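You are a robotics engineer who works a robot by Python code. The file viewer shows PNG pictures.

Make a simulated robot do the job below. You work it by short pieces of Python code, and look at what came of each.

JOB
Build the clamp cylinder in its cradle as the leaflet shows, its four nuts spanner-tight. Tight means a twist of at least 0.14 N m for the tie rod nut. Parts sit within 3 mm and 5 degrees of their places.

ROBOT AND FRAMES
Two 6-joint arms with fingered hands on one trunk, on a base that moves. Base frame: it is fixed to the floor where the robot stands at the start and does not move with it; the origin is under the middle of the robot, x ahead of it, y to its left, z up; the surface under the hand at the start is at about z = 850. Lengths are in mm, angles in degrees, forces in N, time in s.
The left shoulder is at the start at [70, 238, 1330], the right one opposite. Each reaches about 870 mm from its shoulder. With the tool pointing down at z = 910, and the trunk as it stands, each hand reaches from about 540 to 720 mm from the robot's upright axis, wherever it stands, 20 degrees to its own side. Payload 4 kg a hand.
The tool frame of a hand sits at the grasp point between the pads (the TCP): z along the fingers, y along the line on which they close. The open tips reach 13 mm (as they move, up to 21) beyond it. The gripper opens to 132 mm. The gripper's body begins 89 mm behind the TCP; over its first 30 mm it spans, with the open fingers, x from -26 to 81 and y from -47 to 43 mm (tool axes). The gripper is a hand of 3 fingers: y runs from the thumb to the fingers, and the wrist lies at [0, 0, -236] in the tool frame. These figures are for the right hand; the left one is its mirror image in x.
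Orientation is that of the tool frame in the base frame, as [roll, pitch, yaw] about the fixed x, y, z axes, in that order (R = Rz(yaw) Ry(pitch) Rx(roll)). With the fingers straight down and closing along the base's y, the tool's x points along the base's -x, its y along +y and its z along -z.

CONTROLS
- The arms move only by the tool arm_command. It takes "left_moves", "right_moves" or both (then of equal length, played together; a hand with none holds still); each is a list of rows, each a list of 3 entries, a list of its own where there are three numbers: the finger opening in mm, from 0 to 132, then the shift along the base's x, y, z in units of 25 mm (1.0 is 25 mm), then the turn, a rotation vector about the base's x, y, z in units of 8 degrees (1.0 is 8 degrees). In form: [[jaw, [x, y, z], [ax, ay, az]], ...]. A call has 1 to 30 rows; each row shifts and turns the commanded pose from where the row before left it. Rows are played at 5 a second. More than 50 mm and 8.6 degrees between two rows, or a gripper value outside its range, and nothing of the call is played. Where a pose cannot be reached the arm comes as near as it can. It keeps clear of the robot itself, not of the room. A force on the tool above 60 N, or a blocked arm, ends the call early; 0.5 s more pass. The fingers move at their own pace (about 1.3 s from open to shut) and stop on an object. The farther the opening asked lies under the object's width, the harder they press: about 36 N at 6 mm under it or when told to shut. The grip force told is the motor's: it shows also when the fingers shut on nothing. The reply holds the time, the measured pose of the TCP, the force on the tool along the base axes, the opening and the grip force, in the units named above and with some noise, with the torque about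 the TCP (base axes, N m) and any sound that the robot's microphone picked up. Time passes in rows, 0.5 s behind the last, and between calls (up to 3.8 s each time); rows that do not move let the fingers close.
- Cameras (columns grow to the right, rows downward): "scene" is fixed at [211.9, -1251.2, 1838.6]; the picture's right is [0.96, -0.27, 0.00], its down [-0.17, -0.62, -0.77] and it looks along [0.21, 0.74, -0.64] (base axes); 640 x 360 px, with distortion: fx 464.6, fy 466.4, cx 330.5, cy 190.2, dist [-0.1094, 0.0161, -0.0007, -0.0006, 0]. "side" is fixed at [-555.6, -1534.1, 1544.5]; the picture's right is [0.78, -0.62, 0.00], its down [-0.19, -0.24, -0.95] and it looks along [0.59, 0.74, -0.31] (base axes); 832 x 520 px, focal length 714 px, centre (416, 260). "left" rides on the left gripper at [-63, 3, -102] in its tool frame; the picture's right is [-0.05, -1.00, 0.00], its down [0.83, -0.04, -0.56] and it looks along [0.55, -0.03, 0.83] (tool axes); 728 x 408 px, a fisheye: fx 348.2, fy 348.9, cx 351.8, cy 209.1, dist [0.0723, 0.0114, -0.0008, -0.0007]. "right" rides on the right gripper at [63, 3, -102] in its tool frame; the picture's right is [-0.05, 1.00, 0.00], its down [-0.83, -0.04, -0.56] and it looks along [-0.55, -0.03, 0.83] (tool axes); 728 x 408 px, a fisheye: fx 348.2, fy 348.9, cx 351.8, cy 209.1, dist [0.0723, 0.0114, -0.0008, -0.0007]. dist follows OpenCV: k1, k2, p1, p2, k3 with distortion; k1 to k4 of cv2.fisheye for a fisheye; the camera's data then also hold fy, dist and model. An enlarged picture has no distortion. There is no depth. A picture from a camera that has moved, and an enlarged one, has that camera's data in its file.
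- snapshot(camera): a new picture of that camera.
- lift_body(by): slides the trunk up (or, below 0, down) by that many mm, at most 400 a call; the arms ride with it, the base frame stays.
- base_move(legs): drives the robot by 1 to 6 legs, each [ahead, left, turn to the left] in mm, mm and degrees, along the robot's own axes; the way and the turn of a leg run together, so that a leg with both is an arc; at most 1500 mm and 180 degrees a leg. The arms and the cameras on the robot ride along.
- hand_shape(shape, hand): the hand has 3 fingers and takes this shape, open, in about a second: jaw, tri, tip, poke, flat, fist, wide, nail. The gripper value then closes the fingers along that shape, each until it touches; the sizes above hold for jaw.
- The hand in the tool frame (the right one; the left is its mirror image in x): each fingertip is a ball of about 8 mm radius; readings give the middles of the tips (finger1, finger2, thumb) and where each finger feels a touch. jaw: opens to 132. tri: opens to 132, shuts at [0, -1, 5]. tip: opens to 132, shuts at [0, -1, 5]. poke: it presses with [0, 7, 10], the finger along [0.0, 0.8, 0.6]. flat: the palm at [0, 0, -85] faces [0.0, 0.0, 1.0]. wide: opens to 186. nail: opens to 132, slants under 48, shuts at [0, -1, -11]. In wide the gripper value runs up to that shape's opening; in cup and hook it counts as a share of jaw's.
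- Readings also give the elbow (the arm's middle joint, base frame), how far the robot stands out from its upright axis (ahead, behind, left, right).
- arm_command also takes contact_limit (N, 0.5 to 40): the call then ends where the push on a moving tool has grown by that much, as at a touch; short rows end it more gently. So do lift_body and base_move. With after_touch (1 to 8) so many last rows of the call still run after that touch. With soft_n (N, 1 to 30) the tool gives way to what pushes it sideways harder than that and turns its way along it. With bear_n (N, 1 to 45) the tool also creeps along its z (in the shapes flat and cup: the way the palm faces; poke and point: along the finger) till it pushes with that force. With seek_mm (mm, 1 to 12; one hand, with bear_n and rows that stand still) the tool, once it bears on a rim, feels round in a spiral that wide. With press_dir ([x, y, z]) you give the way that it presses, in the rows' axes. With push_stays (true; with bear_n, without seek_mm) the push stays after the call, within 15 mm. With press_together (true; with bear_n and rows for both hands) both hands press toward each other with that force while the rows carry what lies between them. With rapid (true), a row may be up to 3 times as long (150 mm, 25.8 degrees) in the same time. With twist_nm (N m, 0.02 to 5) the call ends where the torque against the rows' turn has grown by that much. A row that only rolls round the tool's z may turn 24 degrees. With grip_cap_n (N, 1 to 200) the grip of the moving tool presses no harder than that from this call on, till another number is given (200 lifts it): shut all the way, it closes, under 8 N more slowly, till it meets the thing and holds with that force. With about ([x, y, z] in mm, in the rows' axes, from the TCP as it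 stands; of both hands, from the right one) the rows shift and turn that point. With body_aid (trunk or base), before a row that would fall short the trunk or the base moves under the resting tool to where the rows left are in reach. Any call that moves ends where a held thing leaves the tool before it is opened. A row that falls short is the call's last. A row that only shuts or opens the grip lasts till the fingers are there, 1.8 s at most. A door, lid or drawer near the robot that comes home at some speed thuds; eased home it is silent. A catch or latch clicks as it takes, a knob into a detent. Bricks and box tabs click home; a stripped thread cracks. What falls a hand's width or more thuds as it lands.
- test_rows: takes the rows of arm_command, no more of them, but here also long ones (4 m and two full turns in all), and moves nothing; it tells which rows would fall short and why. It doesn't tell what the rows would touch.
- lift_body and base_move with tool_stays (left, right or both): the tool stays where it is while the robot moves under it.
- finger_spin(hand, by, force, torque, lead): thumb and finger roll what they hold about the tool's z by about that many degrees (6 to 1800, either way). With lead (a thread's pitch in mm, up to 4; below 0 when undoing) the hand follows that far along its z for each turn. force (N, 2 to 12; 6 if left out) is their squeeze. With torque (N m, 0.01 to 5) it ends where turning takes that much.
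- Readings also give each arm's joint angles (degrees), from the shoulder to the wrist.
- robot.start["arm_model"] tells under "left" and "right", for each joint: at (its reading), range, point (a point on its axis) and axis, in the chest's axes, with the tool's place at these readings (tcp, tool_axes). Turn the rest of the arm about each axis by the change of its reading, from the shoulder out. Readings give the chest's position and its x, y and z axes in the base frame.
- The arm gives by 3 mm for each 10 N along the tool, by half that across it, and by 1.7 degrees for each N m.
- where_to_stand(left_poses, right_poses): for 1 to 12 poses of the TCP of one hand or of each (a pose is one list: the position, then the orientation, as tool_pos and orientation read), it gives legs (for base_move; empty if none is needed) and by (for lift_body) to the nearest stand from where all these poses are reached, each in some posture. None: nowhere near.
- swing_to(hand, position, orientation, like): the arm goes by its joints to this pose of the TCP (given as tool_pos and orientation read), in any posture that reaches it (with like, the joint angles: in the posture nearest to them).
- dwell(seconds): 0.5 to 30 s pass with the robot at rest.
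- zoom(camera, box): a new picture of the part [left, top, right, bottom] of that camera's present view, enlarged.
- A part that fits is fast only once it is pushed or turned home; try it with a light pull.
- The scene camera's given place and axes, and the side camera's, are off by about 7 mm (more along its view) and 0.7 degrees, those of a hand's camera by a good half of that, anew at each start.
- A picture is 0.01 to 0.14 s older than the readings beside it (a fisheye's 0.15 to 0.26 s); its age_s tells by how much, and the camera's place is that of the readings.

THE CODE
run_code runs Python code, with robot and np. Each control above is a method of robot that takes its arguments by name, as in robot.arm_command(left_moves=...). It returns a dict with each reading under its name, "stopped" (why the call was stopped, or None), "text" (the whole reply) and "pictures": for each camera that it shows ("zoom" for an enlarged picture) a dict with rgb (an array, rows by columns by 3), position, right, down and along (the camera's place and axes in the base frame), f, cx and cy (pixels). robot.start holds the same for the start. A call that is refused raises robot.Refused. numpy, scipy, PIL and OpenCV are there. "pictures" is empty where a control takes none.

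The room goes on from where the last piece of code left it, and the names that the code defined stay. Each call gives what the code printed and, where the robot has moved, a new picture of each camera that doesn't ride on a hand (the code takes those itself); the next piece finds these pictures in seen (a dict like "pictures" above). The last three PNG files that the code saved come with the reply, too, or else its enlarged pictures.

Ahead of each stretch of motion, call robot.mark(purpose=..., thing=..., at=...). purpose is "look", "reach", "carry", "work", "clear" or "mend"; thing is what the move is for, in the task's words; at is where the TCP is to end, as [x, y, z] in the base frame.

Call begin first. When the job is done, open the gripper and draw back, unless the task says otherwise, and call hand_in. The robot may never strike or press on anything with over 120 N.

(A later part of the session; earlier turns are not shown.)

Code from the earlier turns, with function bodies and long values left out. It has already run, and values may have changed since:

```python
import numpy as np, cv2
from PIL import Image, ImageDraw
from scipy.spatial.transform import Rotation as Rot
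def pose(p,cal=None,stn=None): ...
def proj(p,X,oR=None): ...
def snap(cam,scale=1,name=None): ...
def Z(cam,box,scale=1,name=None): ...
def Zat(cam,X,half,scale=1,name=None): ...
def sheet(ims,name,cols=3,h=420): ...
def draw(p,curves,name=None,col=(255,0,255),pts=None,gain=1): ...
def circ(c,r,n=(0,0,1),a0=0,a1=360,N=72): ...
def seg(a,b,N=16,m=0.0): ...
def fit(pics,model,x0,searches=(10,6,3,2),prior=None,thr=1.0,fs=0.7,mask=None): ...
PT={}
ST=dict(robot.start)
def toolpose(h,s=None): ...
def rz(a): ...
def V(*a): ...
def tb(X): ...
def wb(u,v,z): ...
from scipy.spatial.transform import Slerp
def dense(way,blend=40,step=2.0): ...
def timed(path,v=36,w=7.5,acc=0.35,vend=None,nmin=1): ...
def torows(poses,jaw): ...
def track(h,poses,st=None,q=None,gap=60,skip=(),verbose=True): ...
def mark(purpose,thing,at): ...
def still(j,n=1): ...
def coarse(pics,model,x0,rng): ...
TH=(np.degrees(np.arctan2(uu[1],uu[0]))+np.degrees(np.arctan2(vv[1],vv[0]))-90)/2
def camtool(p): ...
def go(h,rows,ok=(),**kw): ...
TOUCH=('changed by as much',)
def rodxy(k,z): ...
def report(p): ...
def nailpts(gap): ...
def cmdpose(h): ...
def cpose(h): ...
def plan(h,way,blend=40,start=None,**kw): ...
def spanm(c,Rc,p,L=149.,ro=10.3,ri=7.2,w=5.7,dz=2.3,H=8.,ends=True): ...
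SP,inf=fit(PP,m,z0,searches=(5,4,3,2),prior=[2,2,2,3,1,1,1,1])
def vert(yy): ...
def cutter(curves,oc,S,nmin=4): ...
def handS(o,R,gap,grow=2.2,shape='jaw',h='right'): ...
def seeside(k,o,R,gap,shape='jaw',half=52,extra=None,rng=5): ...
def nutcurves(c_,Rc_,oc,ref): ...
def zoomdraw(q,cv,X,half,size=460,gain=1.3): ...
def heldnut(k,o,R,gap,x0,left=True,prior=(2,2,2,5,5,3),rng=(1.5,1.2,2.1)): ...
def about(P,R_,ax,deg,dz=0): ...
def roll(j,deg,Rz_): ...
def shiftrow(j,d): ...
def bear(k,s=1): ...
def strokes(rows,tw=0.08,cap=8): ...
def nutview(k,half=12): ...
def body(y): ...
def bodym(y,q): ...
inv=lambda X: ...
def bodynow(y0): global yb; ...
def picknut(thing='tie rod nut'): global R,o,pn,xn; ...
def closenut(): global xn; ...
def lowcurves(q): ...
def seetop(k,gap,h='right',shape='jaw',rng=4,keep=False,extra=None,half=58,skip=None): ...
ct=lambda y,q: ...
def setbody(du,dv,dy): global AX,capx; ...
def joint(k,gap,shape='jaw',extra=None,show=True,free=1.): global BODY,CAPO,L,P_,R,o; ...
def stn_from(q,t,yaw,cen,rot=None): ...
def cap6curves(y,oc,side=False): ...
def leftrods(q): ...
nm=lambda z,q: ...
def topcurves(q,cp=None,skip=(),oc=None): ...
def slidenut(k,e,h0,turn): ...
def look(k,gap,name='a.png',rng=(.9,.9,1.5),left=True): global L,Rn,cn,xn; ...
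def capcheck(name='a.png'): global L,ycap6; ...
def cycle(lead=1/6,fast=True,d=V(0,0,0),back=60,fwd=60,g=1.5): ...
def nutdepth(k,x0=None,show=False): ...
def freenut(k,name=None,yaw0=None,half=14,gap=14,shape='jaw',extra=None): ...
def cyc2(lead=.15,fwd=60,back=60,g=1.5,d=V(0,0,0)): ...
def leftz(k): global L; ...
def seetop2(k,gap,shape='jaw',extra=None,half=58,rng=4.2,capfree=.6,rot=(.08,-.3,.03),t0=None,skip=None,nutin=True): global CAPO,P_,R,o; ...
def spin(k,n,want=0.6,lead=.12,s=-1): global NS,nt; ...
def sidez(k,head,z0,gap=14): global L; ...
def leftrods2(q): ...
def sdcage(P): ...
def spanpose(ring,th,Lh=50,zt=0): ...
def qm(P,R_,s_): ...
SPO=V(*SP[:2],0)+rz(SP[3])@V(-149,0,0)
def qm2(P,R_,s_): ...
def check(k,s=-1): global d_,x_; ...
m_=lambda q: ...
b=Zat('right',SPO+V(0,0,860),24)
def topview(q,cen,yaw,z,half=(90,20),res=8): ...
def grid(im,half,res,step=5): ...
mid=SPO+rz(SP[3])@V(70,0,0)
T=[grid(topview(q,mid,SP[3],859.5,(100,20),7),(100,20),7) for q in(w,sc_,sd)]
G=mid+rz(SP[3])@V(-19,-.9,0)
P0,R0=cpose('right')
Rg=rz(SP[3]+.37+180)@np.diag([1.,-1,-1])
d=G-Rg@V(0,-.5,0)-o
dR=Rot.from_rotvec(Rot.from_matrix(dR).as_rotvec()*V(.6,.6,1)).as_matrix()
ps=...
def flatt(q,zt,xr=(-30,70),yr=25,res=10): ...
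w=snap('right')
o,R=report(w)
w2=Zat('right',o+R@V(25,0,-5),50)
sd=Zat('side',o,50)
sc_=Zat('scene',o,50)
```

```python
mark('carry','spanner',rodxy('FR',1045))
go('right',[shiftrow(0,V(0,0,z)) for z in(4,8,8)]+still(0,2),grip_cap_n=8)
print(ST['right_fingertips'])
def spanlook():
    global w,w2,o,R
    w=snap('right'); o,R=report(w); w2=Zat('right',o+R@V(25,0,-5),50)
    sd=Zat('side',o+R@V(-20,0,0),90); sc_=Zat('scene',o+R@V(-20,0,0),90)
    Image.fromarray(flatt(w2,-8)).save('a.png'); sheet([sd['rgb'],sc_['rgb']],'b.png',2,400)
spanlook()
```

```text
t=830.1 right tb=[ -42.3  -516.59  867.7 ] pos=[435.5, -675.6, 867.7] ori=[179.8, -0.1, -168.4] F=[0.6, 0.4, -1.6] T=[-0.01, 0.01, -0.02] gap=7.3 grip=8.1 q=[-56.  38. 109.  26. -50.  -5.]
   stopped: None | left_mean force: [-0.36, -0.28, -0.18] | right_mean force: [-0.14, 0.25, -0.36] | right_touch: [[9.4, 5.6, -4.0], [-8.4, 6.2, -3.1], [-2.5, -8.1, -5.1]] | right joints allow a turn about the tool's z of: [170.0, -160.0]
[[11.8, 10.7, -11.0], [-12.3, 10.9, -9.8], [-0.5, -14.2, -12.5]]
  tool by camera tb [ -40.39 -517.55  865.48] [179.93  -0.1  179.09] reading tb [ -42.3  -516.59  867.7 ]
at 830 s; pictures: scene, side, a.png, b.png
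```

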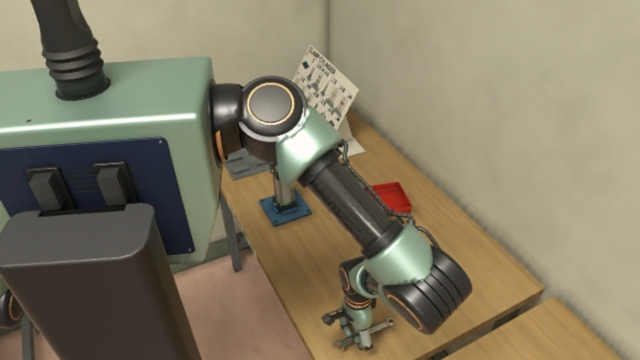

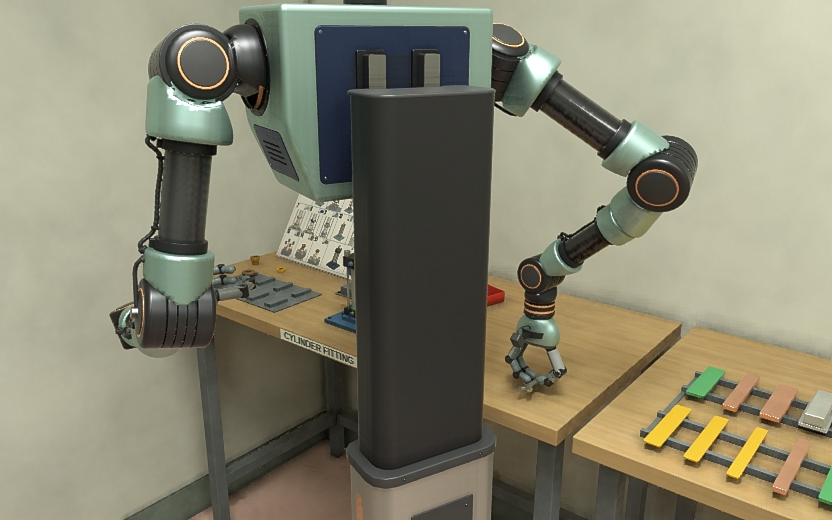

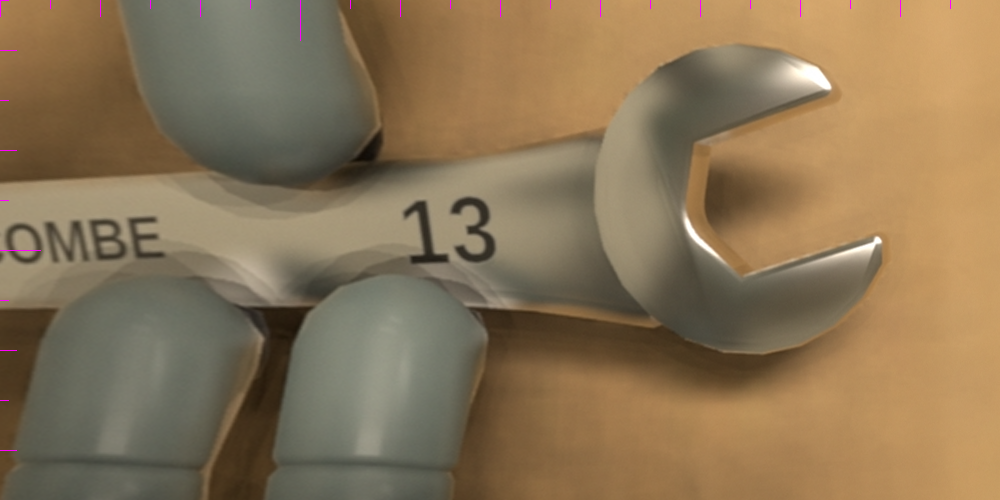

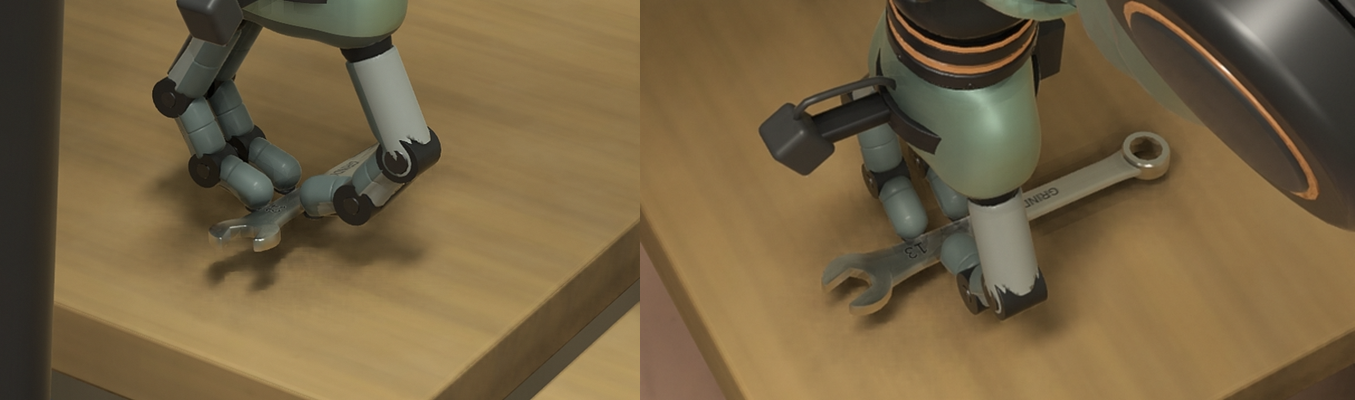

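```python
X=o+R@V(0,0,-6)
sd=Zat('side',X,20); sc_=Zat('scene',X,20); rr=Zat('right',X,22)
sheet([zoomdraw(sd,[],X,32,600,1.4),zoomdraw(sc_,[],X,32,600,1.4)],'a.png',2,600)
w3=Zat('right',o+R@V(-60,0,5),60); sheet([rr['rgb'],w3['rgb']],'b.png',2,500)
```

```text
at 830 s; pictures: a.png, b.png
```

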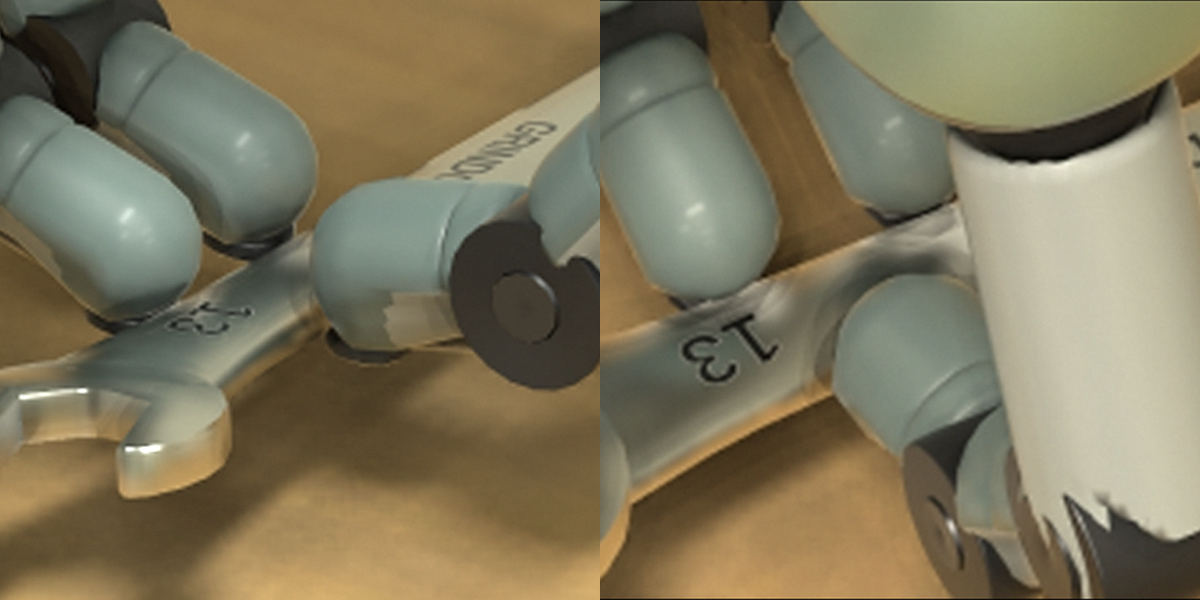

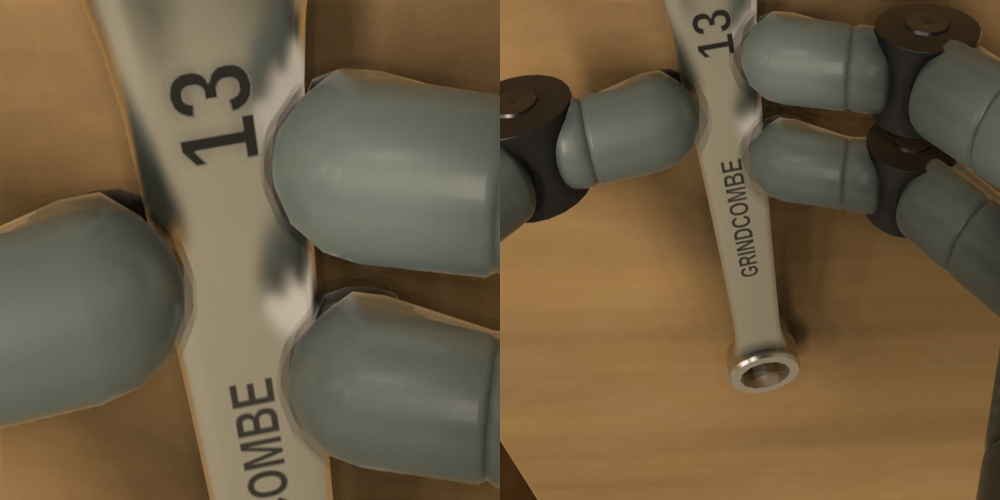

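```python
mark('mend','spanner',cmdpose('right')-V(0,0,20))
go('right',[shiftrow(0,V(0,0,-z)) for z in(3,5,5,3,1.5)]+[shiftrow(20,V(0,0,-.8))]*3,contact_limit=4,ok=TOUCH)
go('right',still(20,3)+still(0,7),bear_n=4,grip_cap_n=28)
print(ST['right_fingertips']); spanlook()
X=o+R@V(0,0,-6); sd=Zat('side',X,20); sheet([zoomdraw(sd,[],X,32,500,1.4)],'c.png',2,500)
```

```text
t=831.5 right tb=[ -42.19 -516.1   854.7 ] pos=[435.5, -675.1, 854.7] ori=[179.8, -0.1, -168.4] F=[-0.2, -0.7, -0.2] T=[-0.03, 0.04, -0.02] gap=0.3 grip=6.3 q=[-54.  35. 106.  26. -50.  -8.]
   stopped: stopped in row 5 (right hand): the held thing left the tool; the commanded pose is now the measured one | right joints allow a turn about the tool's z of: [180.0, -160.0] | stopped in row 5 (right hand): the held thing left the tool; the commanded pose is now the measured one
Traceback (most recent call last):
  File "code299", line 2, in <module>
    go('right',[shiftrow(0,V(0,0,-z)) for z in(3,5,5,3,1.5)]+[shiftrow(20,V(0,0,-.8))]*3,contact_limit=4,ok=TOUCH)
    ~~^^^^^^^^^^^^^^^^^^^^^^^^^^^^^^^^^^^^^^^^^^^^^^^^^^^^^^^^^^^^^^^^^^^^^^^^^^^^^^^^^^^^^^^^^^^^^^^^^^^^^^^^^^^^
Halt: stopped in row 5 (right hand): the held thing left the tool; the commanded pose is now the measured one
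at 831 s; pictures: scene, side
```

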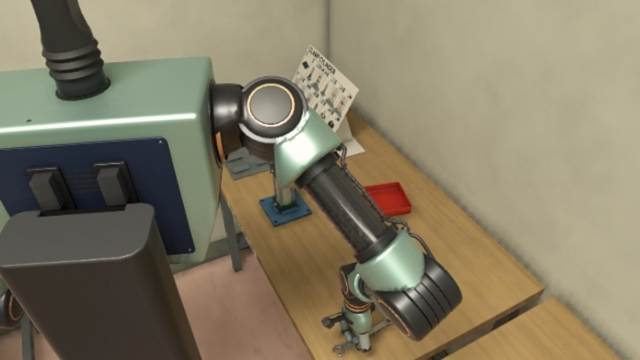

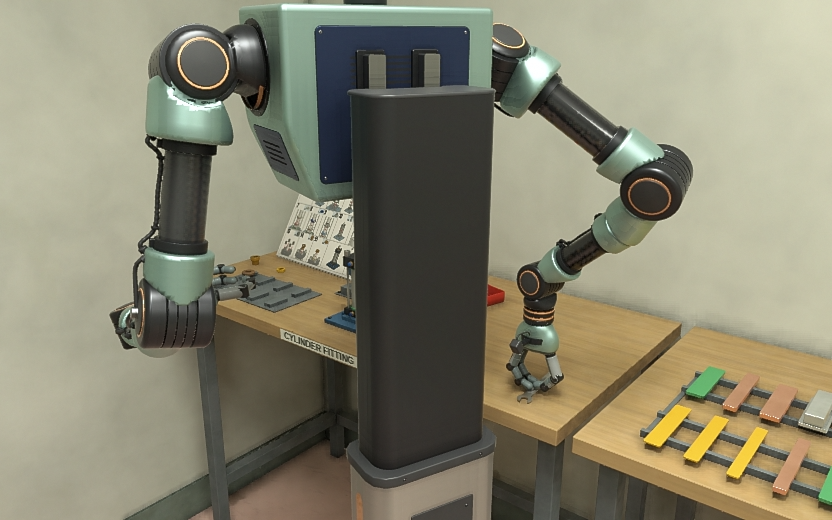

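```python
print(ST['text'].split('heard')[-1][:80] if 'heard' in ST['text'] else 'no sound')
w=snap('right'); o,R=report(w); w2=Zat('right',o+R@V(0,0,0),80)
Image.fromarray(flatt(w2,-1.5,(-110,70),22,7)).save('a.png')
X=o+R@V(0,0,-3); sd=Zat('side',X,20); sheet([zoomdraw(sd,[],X,32,500,1.4)],'c.png',2,500)
```

```text
no sound
  tool by camera tb [ -40.92 -517.06  852.63] [179.79  -0.14 179.14] reading tb [ -42.19 -516.1   854.7 ]
at 831 s; pictures: a.png, c.png
```

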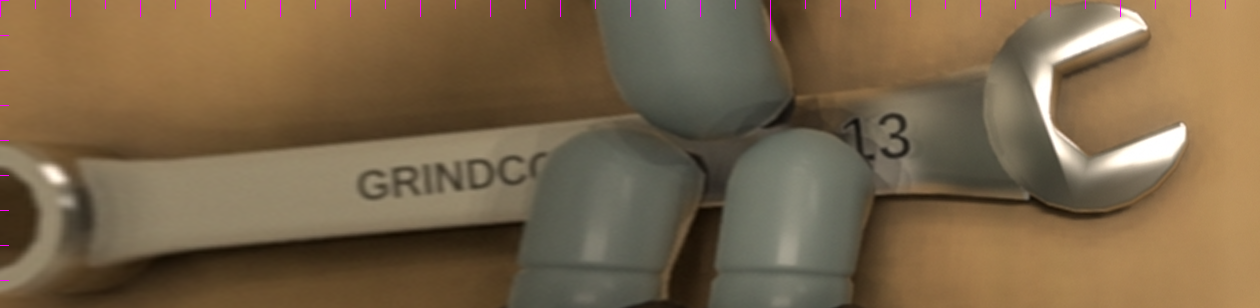

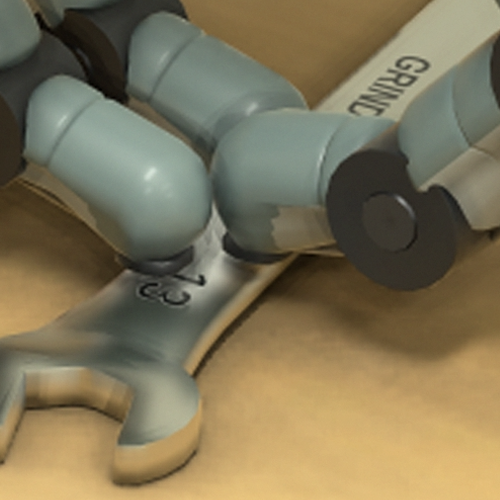

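```python
JA=-16.5
def spancurves(c_,Rc_,LR=153.5,parts='jhr',gap=13.9):
    "c_: the nut's centre in the open end, on the head's top face; Rc_: x toward the open end, z down"
    W=lambda P:c_+np.asarray(P,float)@Rc_.T; J=rz(JA); cv=[]; g=gap/2
    if 'j' in parts:
        for s in(1,-1): cv+=[W(seg(J@V(-3.2,s*g,0),J@V(9.8,s*g,0),20)),W(seg(J@V(-4.2,s*(g-.7),0),J@V(-7.1,s*1.6,0),8))]
        for a0,a1 in((48,138),(-150,-48)): cv.append(W(circ(J@V(-1.1,-.2,.4),15.1,a0=a0,a1=a1,N=30)@np.eye(3)) if 0 else W([J@V(-1.1+15.1*np.cos(t),15.1*np.sin(t),.4) for t in np.radians(np.linspace(a0,a1,30))]))
    if 'h' in parts:
        xs=np.linspace(-30,-125,60); hw=np.interp(-xs,[30,40,76,110,125],[7.7,7.3,6.9,6.6,6.6])
        for s in(1,-1): cv.append(W(np.c_[xs,2.7+s*hw,0*xs+1.3]))
    if 'r' in parts: cv+=[W([V(-LR+r_*np.cos(t),2.7+r_*np.sin(t),z_) for t in np.radians(np.linspace(0,360,40))]) for r_,z_ in((7.45,-1.8),(10.7,-1.2))]
    return cv
def fitspan(x0,gap,rng=(3,3,2,6),parts='jhr',prior=(3,3,3,3,3,5),show='a.png',xr=(-115,70),free=False):
    global xs_,w2,o,R
    w=snap('right'); o,R=camtool(w); x0=np.array(x0,float)
    Wp=lambda x:(o+R@x[:3],R@Rot.from_rotvec(x[3:6],degrees=True).as_matrix())
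    c_,Rc_=Wp(x0); Q=[Zat('right',c_+Rc_@V(-15,0,0),38),Zat('right',c_+Rc_@V(-110,0,0),55)]; oc=pose(Q[0])[0]; S=handS(o,R,gap,1.5,'nail')
    F=nailpts(max(gap,0)); S=np.c_[o+F[:,:3]@R.T,F[:,3]+1.5]
    cu=cutter(spancurves(c_,Rc_,parts=parts),oc,S); m=lambda x,q:cu(spancurves(*Wp(x),parts=parts,LR=x[6] if free else LRS))
    x=np.r_[x0[:6],LRS]
    if rng: x=coarse(Q,m,x,{0:(rng[0],.75),1:(rng[1],.75),2:(rng[2],2),5:(rng[3],1.)})
    x,inf=fit(Q,m,x,searches=(10,6,4,3),prior=list(prior)+[5 if free else .01]); print('  spanner in tool',x,'med',round(inf['med'],2)); xs_=x[:6]; w2=Q[0]
    if show: sheet([draw(q,m(x,q),gain=1.1) for q in Q],show,2,500)
    return x
LRS=153.5
x=fitspan([45,-6.5,-1.5,0,0,-5],0,free=True,prior=(3,3,1,1,1,5))
print({k:tb(PT[k]).round(1) for k in PT if k[0]=='c'})
```

```text
spanner in tool [ 46.49  -7.14  -2.01  -0.15  -0.31  -5.07 154.13] med 0.5
{'cFL': array([ 55. ,  54.4, 868.5]), 'cFR': array([ 55.1, -55.5, 868.4]), 'cNL': array([-55. ,  54.4, 868.4]), 'cNR': array([-55.1, -55.6, 868.4])}
at 831 s; pictures: a.png
```

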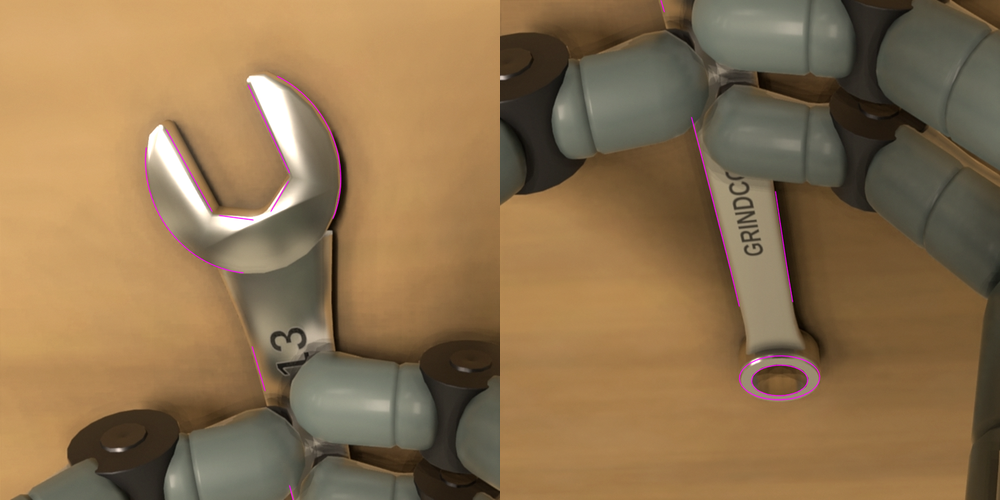

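```python
LRS=154.
def gripat(Lh,xs):
    "shift and turn (base) that put the pinch on the handle Lh from the open end's nut centre"
    Rs=Rot.from_rotvec(V(0,0,xs[5]),degrees=True).as_matrix(); t=xs[:3]+Rs@V(-Lh,3.2,0); return R@V(t[0],t[1],0),R@Rs@R.T
d,dR=gripat(71,xs_); P0,R0=cpose('right'); d[2]=0
ps=timed(dense([(P0,R0),(P0+V(0,0,3.5),R0),(P0+d+V(0,0,3.5),dR@R0),(P0+d+V(0,0,-2),dR@R0)],3),v=7,w=3,acc=.5)
mark('mend','spanner',P0+d-V(0,0,8))
go('right',torows(ps,24)+still(24,2),contact_limit=3,ok=TOUCH)
x=fitspan([71,-3.2,-4,0,0,0],24,parts='hr',rng=(3,2,2,2),prior=(3,3,1,1,1,5),show=None)
Image.fromarray(flatt(Zat('right',o+R@V(-10,0,-4),75),xs_[2]+1.3,(-100,62),22,7)).save('a.png')
```

```text
t=833.4 right tb=[ -16.05 -514.62  851.1 ] pos=[460.7, -668.0, 851.1] ori=[-179.9, -0.3, -163.3] F=[-0.3, -0.2, 0.1] T=[-0.03, -0.03, -0.02] gap=22.6 grip=0.1 q=[-52.  39. 103.  31. -49. -14.]
   stopped: None | left_mean force: [0.01, -0.49, -0.23] | right_mean force: [-0.3, -0.32, -0.28] | right joints allow a turn about the tool's z of: [180.0, -150.0]
  spanner in tool [ 69.61  -3.36   0.24  -0.21  -1.51  -0.1  154.  ] med 0.4
at 833 s; pictures: scene, side, a.png
```

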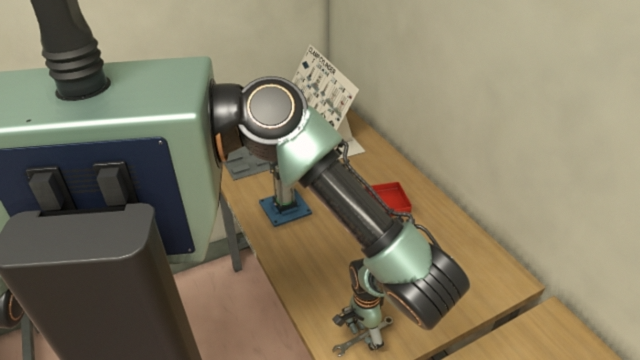

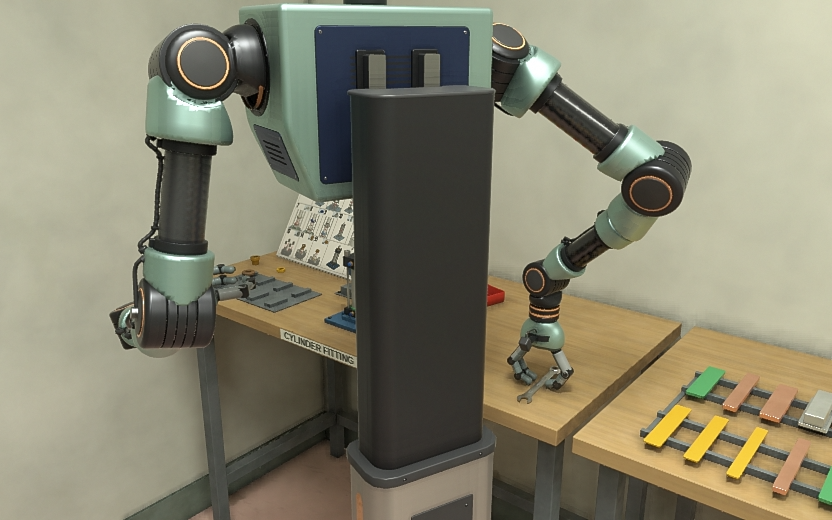

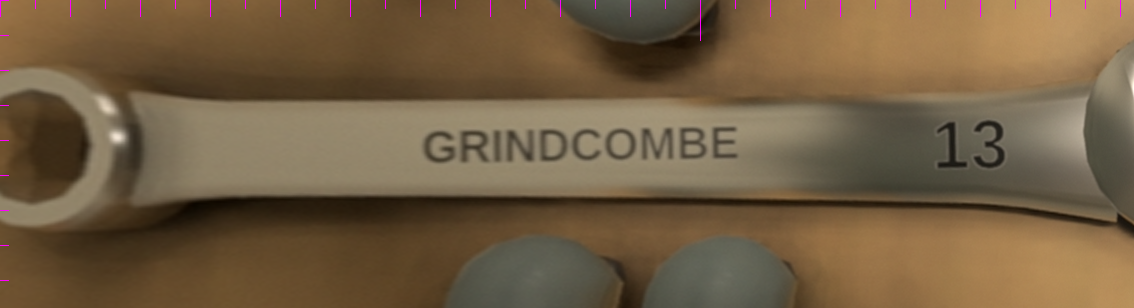

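```python
go('right',[shiftrow(22,V(0,0,-1))]*4,contact_limit=2,ok=TOUCH)
go('right',still(22,3)+still(0,6),bear_n=3,grip_cap_n=5)
print(ST['right_fingertips']); ZTAB=cmdpose('right')[2]; print('cmd z on the bench',ZTAB)
go('right',[shiftrow(0,V(0,0,z)) for z in(6,8,3)]+still(0,1),ok=('left the tool',))
print(ST['right_fingertips'])
x=fitspan([70,-3.2,-7,0,0,0],9,parts='hr',rng=(3,2,4,2),prior=(3,3,3,5,5,5),show=None)
X=o+R@V(-5,0,-6); sd=Zat('side',X,85); sheet([draw(sd,spancurves(o+R@x[:3],R@Rot.from_rotvec(x[3:6],degrees=True).as_matrix())),zoomdraw(Zat('side',X,20),[],X,32,460,1.4)],'a.png',2,460)
```

```text
t=835.1 right tb=[ -17.47 -514.1   847.4 ] pos=[459.2, -667.8, 847.4] ori=[-179.9, -0.3, -163.3] F=[1.4, 0.3, 0.8] T=[-0.02, -0.03, -0.03] gap=22.6 grip=0.0 q=[-52.  38. 103.  30. -49. -15.]
   stopped: stopped in row 4 (right hand): the force on the tool changed by as much as was asked; the commanded pose now lies on the row's line, as far along as the tool got | right_touch: [-, -, [0.3, -20.1, -3.5]] | right joints allow a turn about the tool's z of: [180.0, -150.0] | stopped in row 4 (right hand): the force on the tool changed by as much as was asked; the commanded pose now lies on the row's line, as far along as the tool got
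t=837.1 right tb=[ -18.83 -513.29  845.1 ] pos=[457.7, -667.3, 845.1] ori=[180.0, -0.3, -163.3] F=[-0.3, 1.1, 2.8] T=[0.02, -0.03, -0.01] gap=10.0 grip=5.2 q=[-52.  37. 102.  30. -49. -15.]
   stopped: None | left_mean force: [0.03, -0.06, -0.13] | right_mean force: [0.07, 0.31, 3.05] | right_touch: [[12.2, 6.8, -8.5], [-12.5, 6.2, -8.6], [0.0, -7.9, -7.8]] | right joints allow a turn about the tool's z of: [180.0, -150.0]
[[12.6, 11.8, -11.4], [-12.0, 12.5, -10.9], [0.2, -14.1, -12.6]]
cmd z on the bench 846.0320965431665
t=838.0 right tb=[ -18.67 -514.86  864.5 ] pos=[458.2, -668.8, 864.5] ori=[-179.9, -0.3, -163.3] F=[0.0, -0.8, -1.0] T=[0.0, -0.01, 0.0] gap=9.0 grip=5.4 q=[-55.  41. 106.  31. -49. -11.]
   stopped: None | right_touch: [[13.5, 6.2, -4.4], [-11.4, 6.2, -3.6], [1.4, -7.8, -5.1]] | right joints allow a turn about the tool's z of: [180.0, -160.0]
[[11.8, 11.5, -11.1], [-11.7, 10.6, -11.0], [-0.1, -13.9, -11.6]]
  spanner in tool [ 69.45  -5.17  -1.8    2.84  -1.65  -0.36 154.  ] med 0.62
at 838 s; pictures: scene, side, a.png
```

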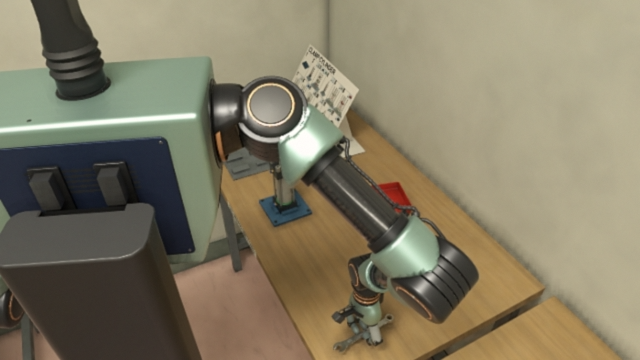

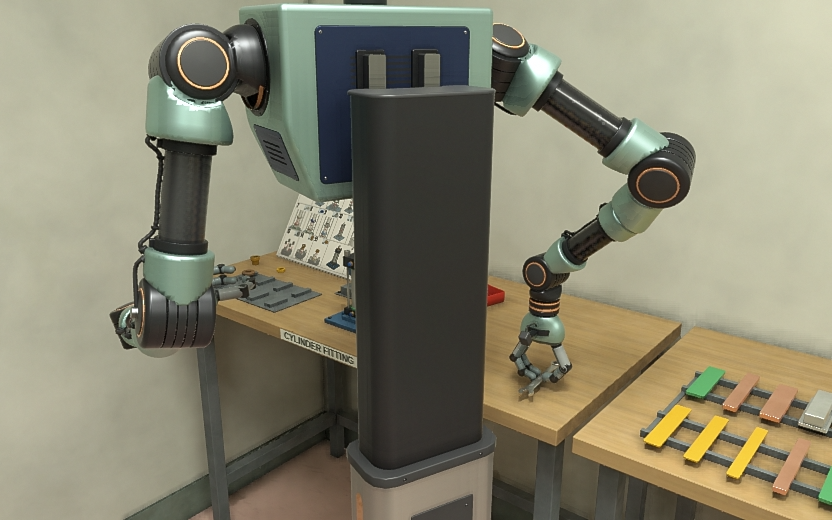

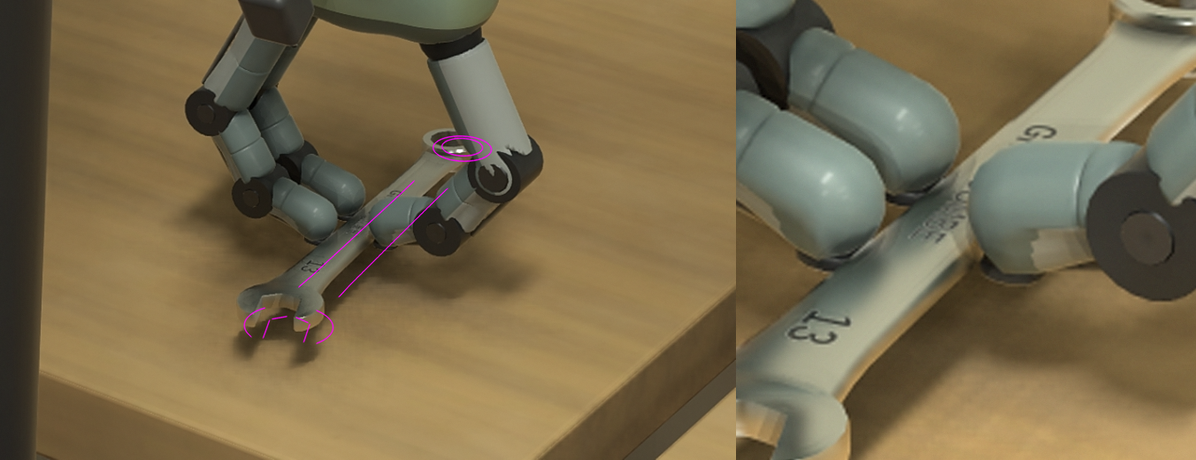

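```python
P0,R0=cpose('right'); Rr_=vert(150); ringT=wb(-12,-56,0)
Pe=ringT+rz(TH+240)@V(84.5,0,0)+rz(TH)@V(2.2,1,0); Pe[2]=876
way=[(wb(-45,-330,867),vert(122)),(Pe+rz(TH)@V(0,-45,0),Rr_),(Pe,Rr_)]
ps=plan('right',way,blend=[80,30],v=24,w=4,acc=.15); track('right',ps,gap=10,skip=('table','nuts')); print(len(ps))
mark('mend','spanner',Pe-V(0,0,14))
go('right',torows(ps,0)+still(0,2),ok=('left the tool',))
x=fitspan(xs_,9,parts='hr',rng=(2,2,2,2),prior=(3,3,3,5,5,5),show=None)
a=snap('right'); plate=[seg(wb(-65,-65.5,866.15),wb(65,-65.5,866.15),30),seg(wb(-65,-65.5,866.15),wb(-65,65,866.15),30),seg(wb(-25,-39.5,866.15),wb(25,-39.5,866.15))]+[circ(PT[k],4.2) for k in('cNR','cFR')]
b=Zat('right',wb(-12,-56,866),60); s=Zat('scene',wb(-30,-90,860),90)
sheet([draw(b,plate+spancurves(o+R@x[:3],R@Rot.from_rotvec(x[3:6],degrees=True).as_matrix())),draw(s,plate),Zat('left',wb(-30,-110,865),110)['rgb']],'a.png',3,420)
```

```text
22 rows; q min [-54.   0.  73.   0. -84. -81.] max [  9.  41. 107.  31. -50. -12.] end [  9.   0.  73.   0. -83. -81.] margin 10.7 max step 4.9 clear (49, 'cage/cam')
23
t=843.5 right tb=[ -53.61 -129.25  875.7 ] pos=[340.6, -299.9, 875.7] ori=[179.6, 0.2, -107.7] F=[-0.4, 0.1, -1.1] T=[-0.02, -0.01, 0.02] gap=8.5 grip=5.0 q=[  8.   0.  76.   1. -83. -81.]
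   stopped: None | left_mean force: [-0.03, 0.12, -0.25] | right_mean force: [0.1, 0.01, -0.66] | right_touch: [[14.1, 6.4, -3.8], [-12.9, 6.2, -5.1], [1.0, -8.0, -4.5]] | right joints allow a turn about the tool's z of: [250.0, -90.0]
  spanner in tool [ 70.5   -6.72  -1.22   6.37  -1.97  -1.12 154.  ] med 0.54
at 844 s; pictures: scene, side, a.png
```

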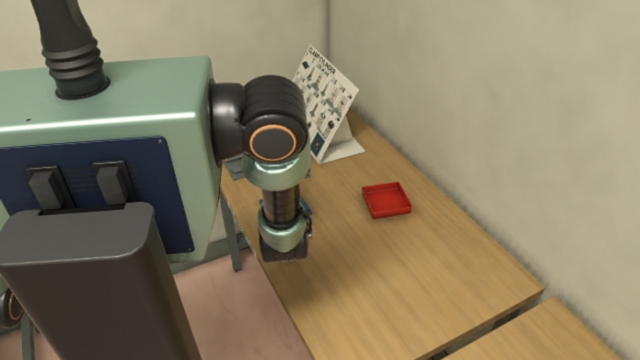

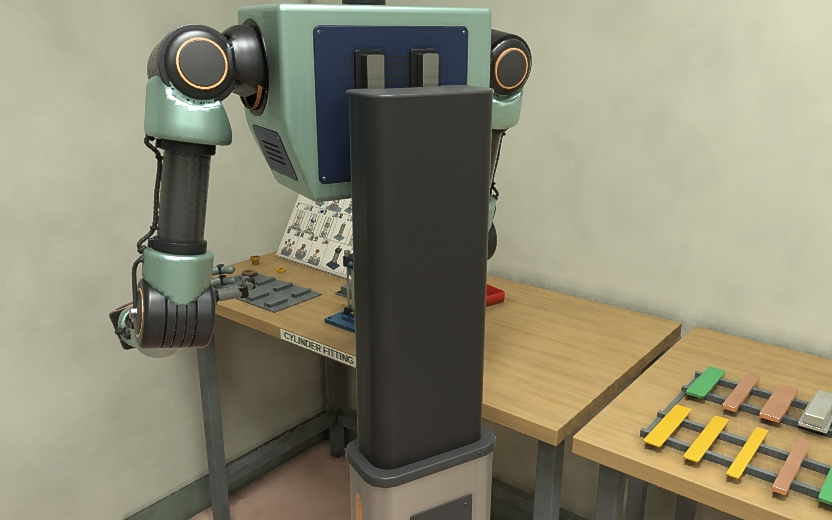

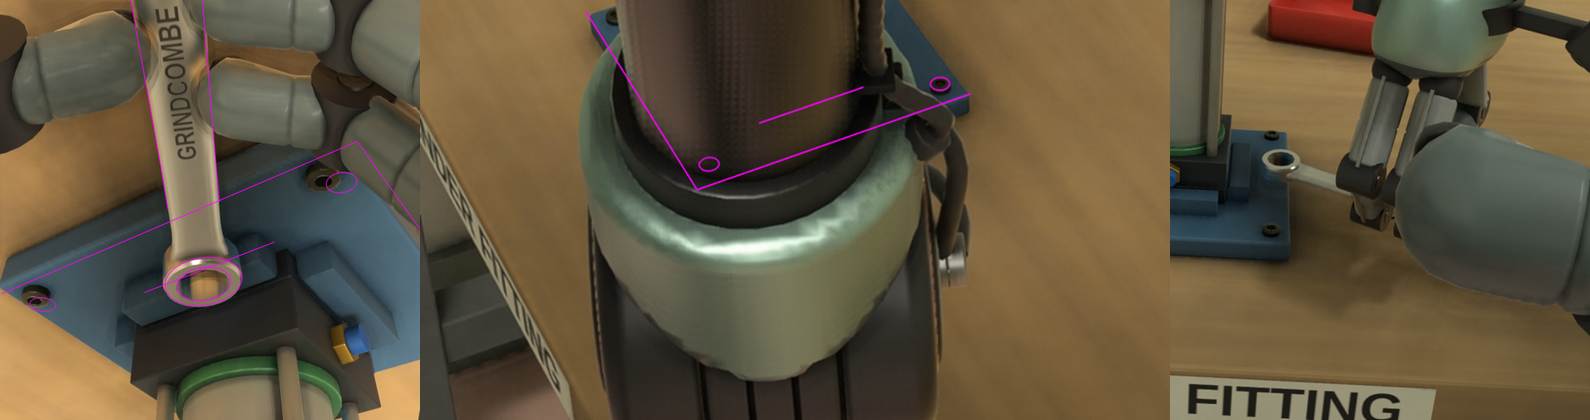

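```python
import dis,io
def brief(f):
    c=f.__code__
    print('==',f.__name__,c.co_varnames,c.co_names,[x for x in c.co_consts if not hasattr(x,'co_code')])
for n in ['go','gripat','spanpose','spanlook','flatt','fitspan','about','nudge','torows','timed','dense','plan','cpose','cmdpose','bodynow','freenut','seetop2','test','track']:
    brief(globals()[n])
```

```text
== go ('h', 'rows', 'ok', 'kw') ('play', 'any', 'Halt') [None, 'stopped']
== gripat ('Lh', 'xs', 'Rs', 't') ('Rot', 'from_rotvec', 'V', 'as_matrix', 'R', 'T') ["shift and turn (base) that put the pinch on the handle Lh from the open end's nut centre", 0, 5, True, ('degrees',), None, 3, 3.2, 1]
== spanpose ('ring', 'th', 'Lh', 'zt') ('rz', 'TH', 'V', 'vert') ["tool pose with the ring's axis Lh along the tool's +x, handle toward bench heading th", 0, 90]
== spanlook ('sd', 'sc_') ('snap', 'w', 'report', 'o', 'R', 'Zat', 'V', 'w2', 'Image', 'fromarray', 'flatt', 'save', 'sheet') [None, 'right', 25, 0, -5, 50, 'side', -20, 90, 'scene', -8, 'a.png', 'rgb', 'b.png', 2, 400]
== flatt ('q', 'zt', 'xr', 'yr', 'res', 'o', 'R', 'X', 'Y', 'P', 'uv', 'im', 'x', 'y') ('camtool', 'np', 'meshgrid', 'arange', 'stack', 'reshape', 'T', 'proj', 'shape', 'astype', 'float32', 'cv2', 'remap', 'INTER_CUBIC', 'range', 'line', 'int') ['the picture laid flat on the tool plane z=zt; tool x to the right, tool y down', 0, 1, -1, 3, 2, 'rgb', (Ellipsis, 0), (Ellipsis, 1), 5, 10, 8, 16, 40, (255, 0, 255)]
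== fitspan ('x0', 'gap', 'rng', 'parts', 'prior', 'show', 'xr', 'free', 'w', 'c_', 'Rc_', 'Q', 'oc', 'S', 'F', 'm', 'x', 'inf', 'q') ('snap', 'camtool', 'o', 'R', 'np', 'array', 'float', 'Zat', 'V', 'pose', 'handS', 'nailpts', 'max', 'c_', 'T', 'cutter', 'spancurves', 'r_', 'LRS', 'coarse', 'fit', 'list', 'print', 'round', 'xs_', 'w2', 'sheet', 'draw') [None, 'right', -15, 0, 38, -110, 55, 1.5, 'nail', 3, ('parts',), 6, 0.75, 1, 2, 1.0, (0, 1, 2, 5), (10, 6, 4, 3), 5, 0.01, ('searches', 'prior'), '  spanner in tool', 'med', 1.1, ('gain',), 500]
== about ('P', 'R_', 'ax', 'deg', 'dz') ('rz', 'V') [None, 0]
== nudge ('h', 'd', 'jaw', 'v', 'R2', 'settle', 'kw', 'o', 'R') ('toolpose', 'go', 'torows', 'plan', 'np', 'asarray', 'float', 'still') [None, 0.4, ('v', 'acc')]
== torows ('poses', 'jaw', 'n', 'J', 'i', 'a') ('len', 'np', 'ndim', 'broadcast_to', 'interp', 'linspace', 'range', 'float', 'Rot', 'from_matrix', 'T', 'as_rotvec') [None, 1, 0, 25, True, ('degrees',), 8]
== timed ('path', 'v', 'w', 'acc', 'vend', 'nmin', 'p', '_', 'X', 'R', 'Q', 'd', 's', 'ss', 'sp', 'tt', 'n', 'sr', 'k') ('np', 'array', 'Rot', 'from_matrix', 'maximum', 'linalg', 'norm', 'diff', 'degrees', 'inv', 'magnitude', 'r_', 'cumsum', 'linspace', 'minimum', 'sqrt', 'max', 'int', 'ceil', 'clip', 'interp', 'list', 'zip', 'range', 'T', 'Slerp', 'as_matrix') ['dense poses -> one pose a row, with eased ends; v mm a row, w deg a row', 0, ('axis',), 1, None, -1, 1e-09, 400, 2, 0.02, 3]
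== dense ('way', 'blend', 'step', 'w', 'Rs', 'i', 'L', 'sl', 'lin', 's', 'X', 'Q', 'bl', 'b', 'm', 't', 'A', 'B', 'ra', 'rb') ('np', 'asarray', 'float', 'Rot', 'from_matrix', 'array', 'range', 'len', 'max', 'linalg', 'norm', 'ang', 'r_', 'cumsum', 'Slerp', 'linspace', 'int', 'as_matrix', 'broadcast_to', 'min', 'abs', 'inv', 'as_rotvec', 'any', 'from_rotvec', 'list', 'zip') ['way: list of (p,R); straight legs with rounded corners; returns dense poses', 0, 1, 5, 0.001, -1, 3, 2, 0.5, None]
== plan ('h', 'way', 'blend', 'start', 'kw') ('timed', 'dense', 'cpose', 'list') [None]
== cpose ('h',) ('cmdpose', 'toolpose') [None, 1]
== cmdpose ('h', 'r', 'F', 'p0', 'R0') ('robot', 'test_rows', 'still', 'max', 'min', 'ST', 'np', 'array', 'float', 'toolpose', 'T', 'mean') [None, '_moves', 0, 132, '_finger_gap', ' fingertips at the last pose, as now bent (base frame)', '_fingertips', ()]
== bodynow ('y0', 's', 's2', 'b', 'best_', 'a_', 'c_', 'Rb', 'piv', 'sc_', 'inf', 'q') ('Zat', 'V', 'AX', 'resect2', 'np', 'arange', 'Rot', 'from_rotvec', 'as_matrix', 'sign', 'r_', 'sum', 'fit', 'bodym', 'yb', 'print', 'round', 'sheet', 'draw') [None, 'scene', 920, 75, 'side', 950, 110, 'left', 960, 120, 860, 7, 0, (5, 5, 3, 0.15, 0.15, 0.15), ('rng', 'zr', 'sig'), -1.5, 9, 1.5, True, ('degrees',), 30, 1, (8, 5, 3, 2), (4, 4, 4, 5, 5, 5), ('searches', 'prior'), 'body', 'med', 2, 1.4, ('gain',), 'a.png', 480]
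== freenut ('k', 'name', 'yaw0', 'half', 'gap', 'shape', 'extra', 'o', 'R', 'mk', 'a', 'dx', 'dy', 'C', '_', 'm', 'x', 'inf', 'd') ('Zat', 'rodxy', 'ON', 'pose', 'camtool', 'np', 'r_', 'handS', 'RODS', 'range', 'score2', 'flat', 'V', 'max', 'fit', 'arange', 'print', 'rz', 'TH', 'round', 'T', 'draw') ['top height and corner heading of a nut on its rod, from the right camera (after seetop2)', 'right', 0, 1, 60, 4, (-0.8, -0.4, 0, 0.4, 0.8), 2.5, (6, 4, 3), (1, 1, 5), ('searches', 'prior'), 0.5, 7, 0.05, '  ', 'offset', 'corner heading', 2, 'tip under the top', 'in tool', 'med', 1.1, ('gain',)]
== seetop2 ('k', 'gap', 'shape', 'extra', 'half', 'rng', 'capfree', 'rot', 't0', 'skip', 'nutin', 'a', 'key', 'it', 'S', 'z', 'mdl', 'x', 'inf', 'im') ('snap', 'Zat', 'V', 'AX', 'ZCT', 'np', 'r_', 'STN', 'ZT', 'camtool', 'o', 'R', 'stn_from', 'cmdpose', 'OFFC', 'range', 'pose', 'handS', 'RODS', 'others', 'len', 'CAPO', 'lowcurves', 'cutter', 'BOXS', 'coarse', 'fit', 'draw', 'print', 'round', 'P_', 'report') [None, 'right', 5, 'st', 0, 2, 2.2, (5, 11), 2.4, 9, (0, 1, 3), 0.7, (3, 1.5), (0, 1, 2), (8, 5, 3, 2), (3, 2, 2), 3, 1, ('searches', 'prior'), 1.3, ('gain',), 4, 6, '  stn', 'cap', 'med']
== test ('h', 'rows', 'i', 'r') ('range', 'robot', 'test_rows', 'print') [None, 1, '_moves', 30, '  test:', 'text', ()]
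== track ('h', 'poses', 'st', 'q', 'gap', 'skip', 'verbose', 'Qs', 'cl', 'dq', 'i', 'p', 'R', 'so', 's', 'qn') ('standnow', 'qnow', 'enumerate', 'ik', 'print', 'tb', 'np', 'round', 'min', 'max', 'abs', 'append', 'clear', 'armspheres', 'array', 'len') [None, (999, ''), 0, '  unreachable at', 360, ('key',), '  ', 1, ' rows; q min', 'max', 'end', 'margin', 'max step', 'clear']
at 844 s; pictures: none, as the robot has not moved
```

```python
pr=snap('right',name='r.png'); pl=snap('left',name='l.png')
print(cpose('right')); print(toolpose('right'))
print(ST['text'] if 'text' in ST else ST.keys())
```

```text
(array([ 342.21, -298.77,  876.08]), array([[-0.3 , -0.95, -0.01],
       [-0.95,  0.3 ,  0.01],
       [-0.  ,  0.01, -1.  ]]))
(array([ 340.6, -299.9,  875.7]), array([[-0.3 , -0.95, -0.01],
       [-0.95,  0.3 ,  0.01],
       [-0.  ,  0.01, -1.  ]]))
t: 843.5
left_tool_pos: [7.5, -285.9, 1080.9]
left_orientation: [-0.9, 83.9, 12.5]
left_contact_force: [0.3, 0.2, -0.7]
left_mean force: [-0.03, 0.12, -0.25]
left_ft_torque: [-0.03, 0.03, 0.02]
left_finger_gap: 29.4
left_finger_force: 0.0
left_shape: nail
left_fingertips: [[-11.8, 23.3, -11.7], [12.1, 22.8, -11.1], [-0.3, -24.1, -12.0]]
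left_joint angles: [-10.6, 10.9, 0.0, 83.3, 113.5, -72.6, -20.1]
left_elbow: [-252.2, -632.1, 1177.0]
right_tool_pos: [340.6, -299.9, 875.7]
right_orientation: [179.6, 0.2, -107.7]
right_contact_force: [-0.4, 0.1, -1.1]
right_mean force: [0.1, 0.01, -0.66]
right_ft_torque: [-0.02, -0.01, 0.02]
right_finger_gap: 8.5
right_finger_force: 5.0
right_shape: nail
right_fingertips: [[11.8, 11.5, -11.1], [-11.7, 10.6, -11.0], [-0.1, -13.9, -11.6]]
right_touch: [[14.1, 6.4, -3.8], [-12.9, 6.2, -5.1], [1.0, -8.0, -4.5]]
right_joint angles: [7.9, 0.3, 0.0, 75.7, 0.7, -83.2, -80.9]
right_elbow: [295.4, -607.7, 1178.2]
right joints allow a turn about the tool's z of: [250.0, -90.0]
trunk travel left (down, up): [-938.0, 2.0]
robot x, y, heading: [38.8, -717.6, 81.7]
stands out: [493.0, 256.0, 365.0, 309.0]
chest position: [38.5, -714.1, 1493.2]
chest axes: [[0.1442, 0.9896, -0.0018], [-0.9896, 0.1442, -0.0002], [0.0001, 0.0018, 1.0]]
at 844 s; pictures: scene, side, r.png, l.png
```

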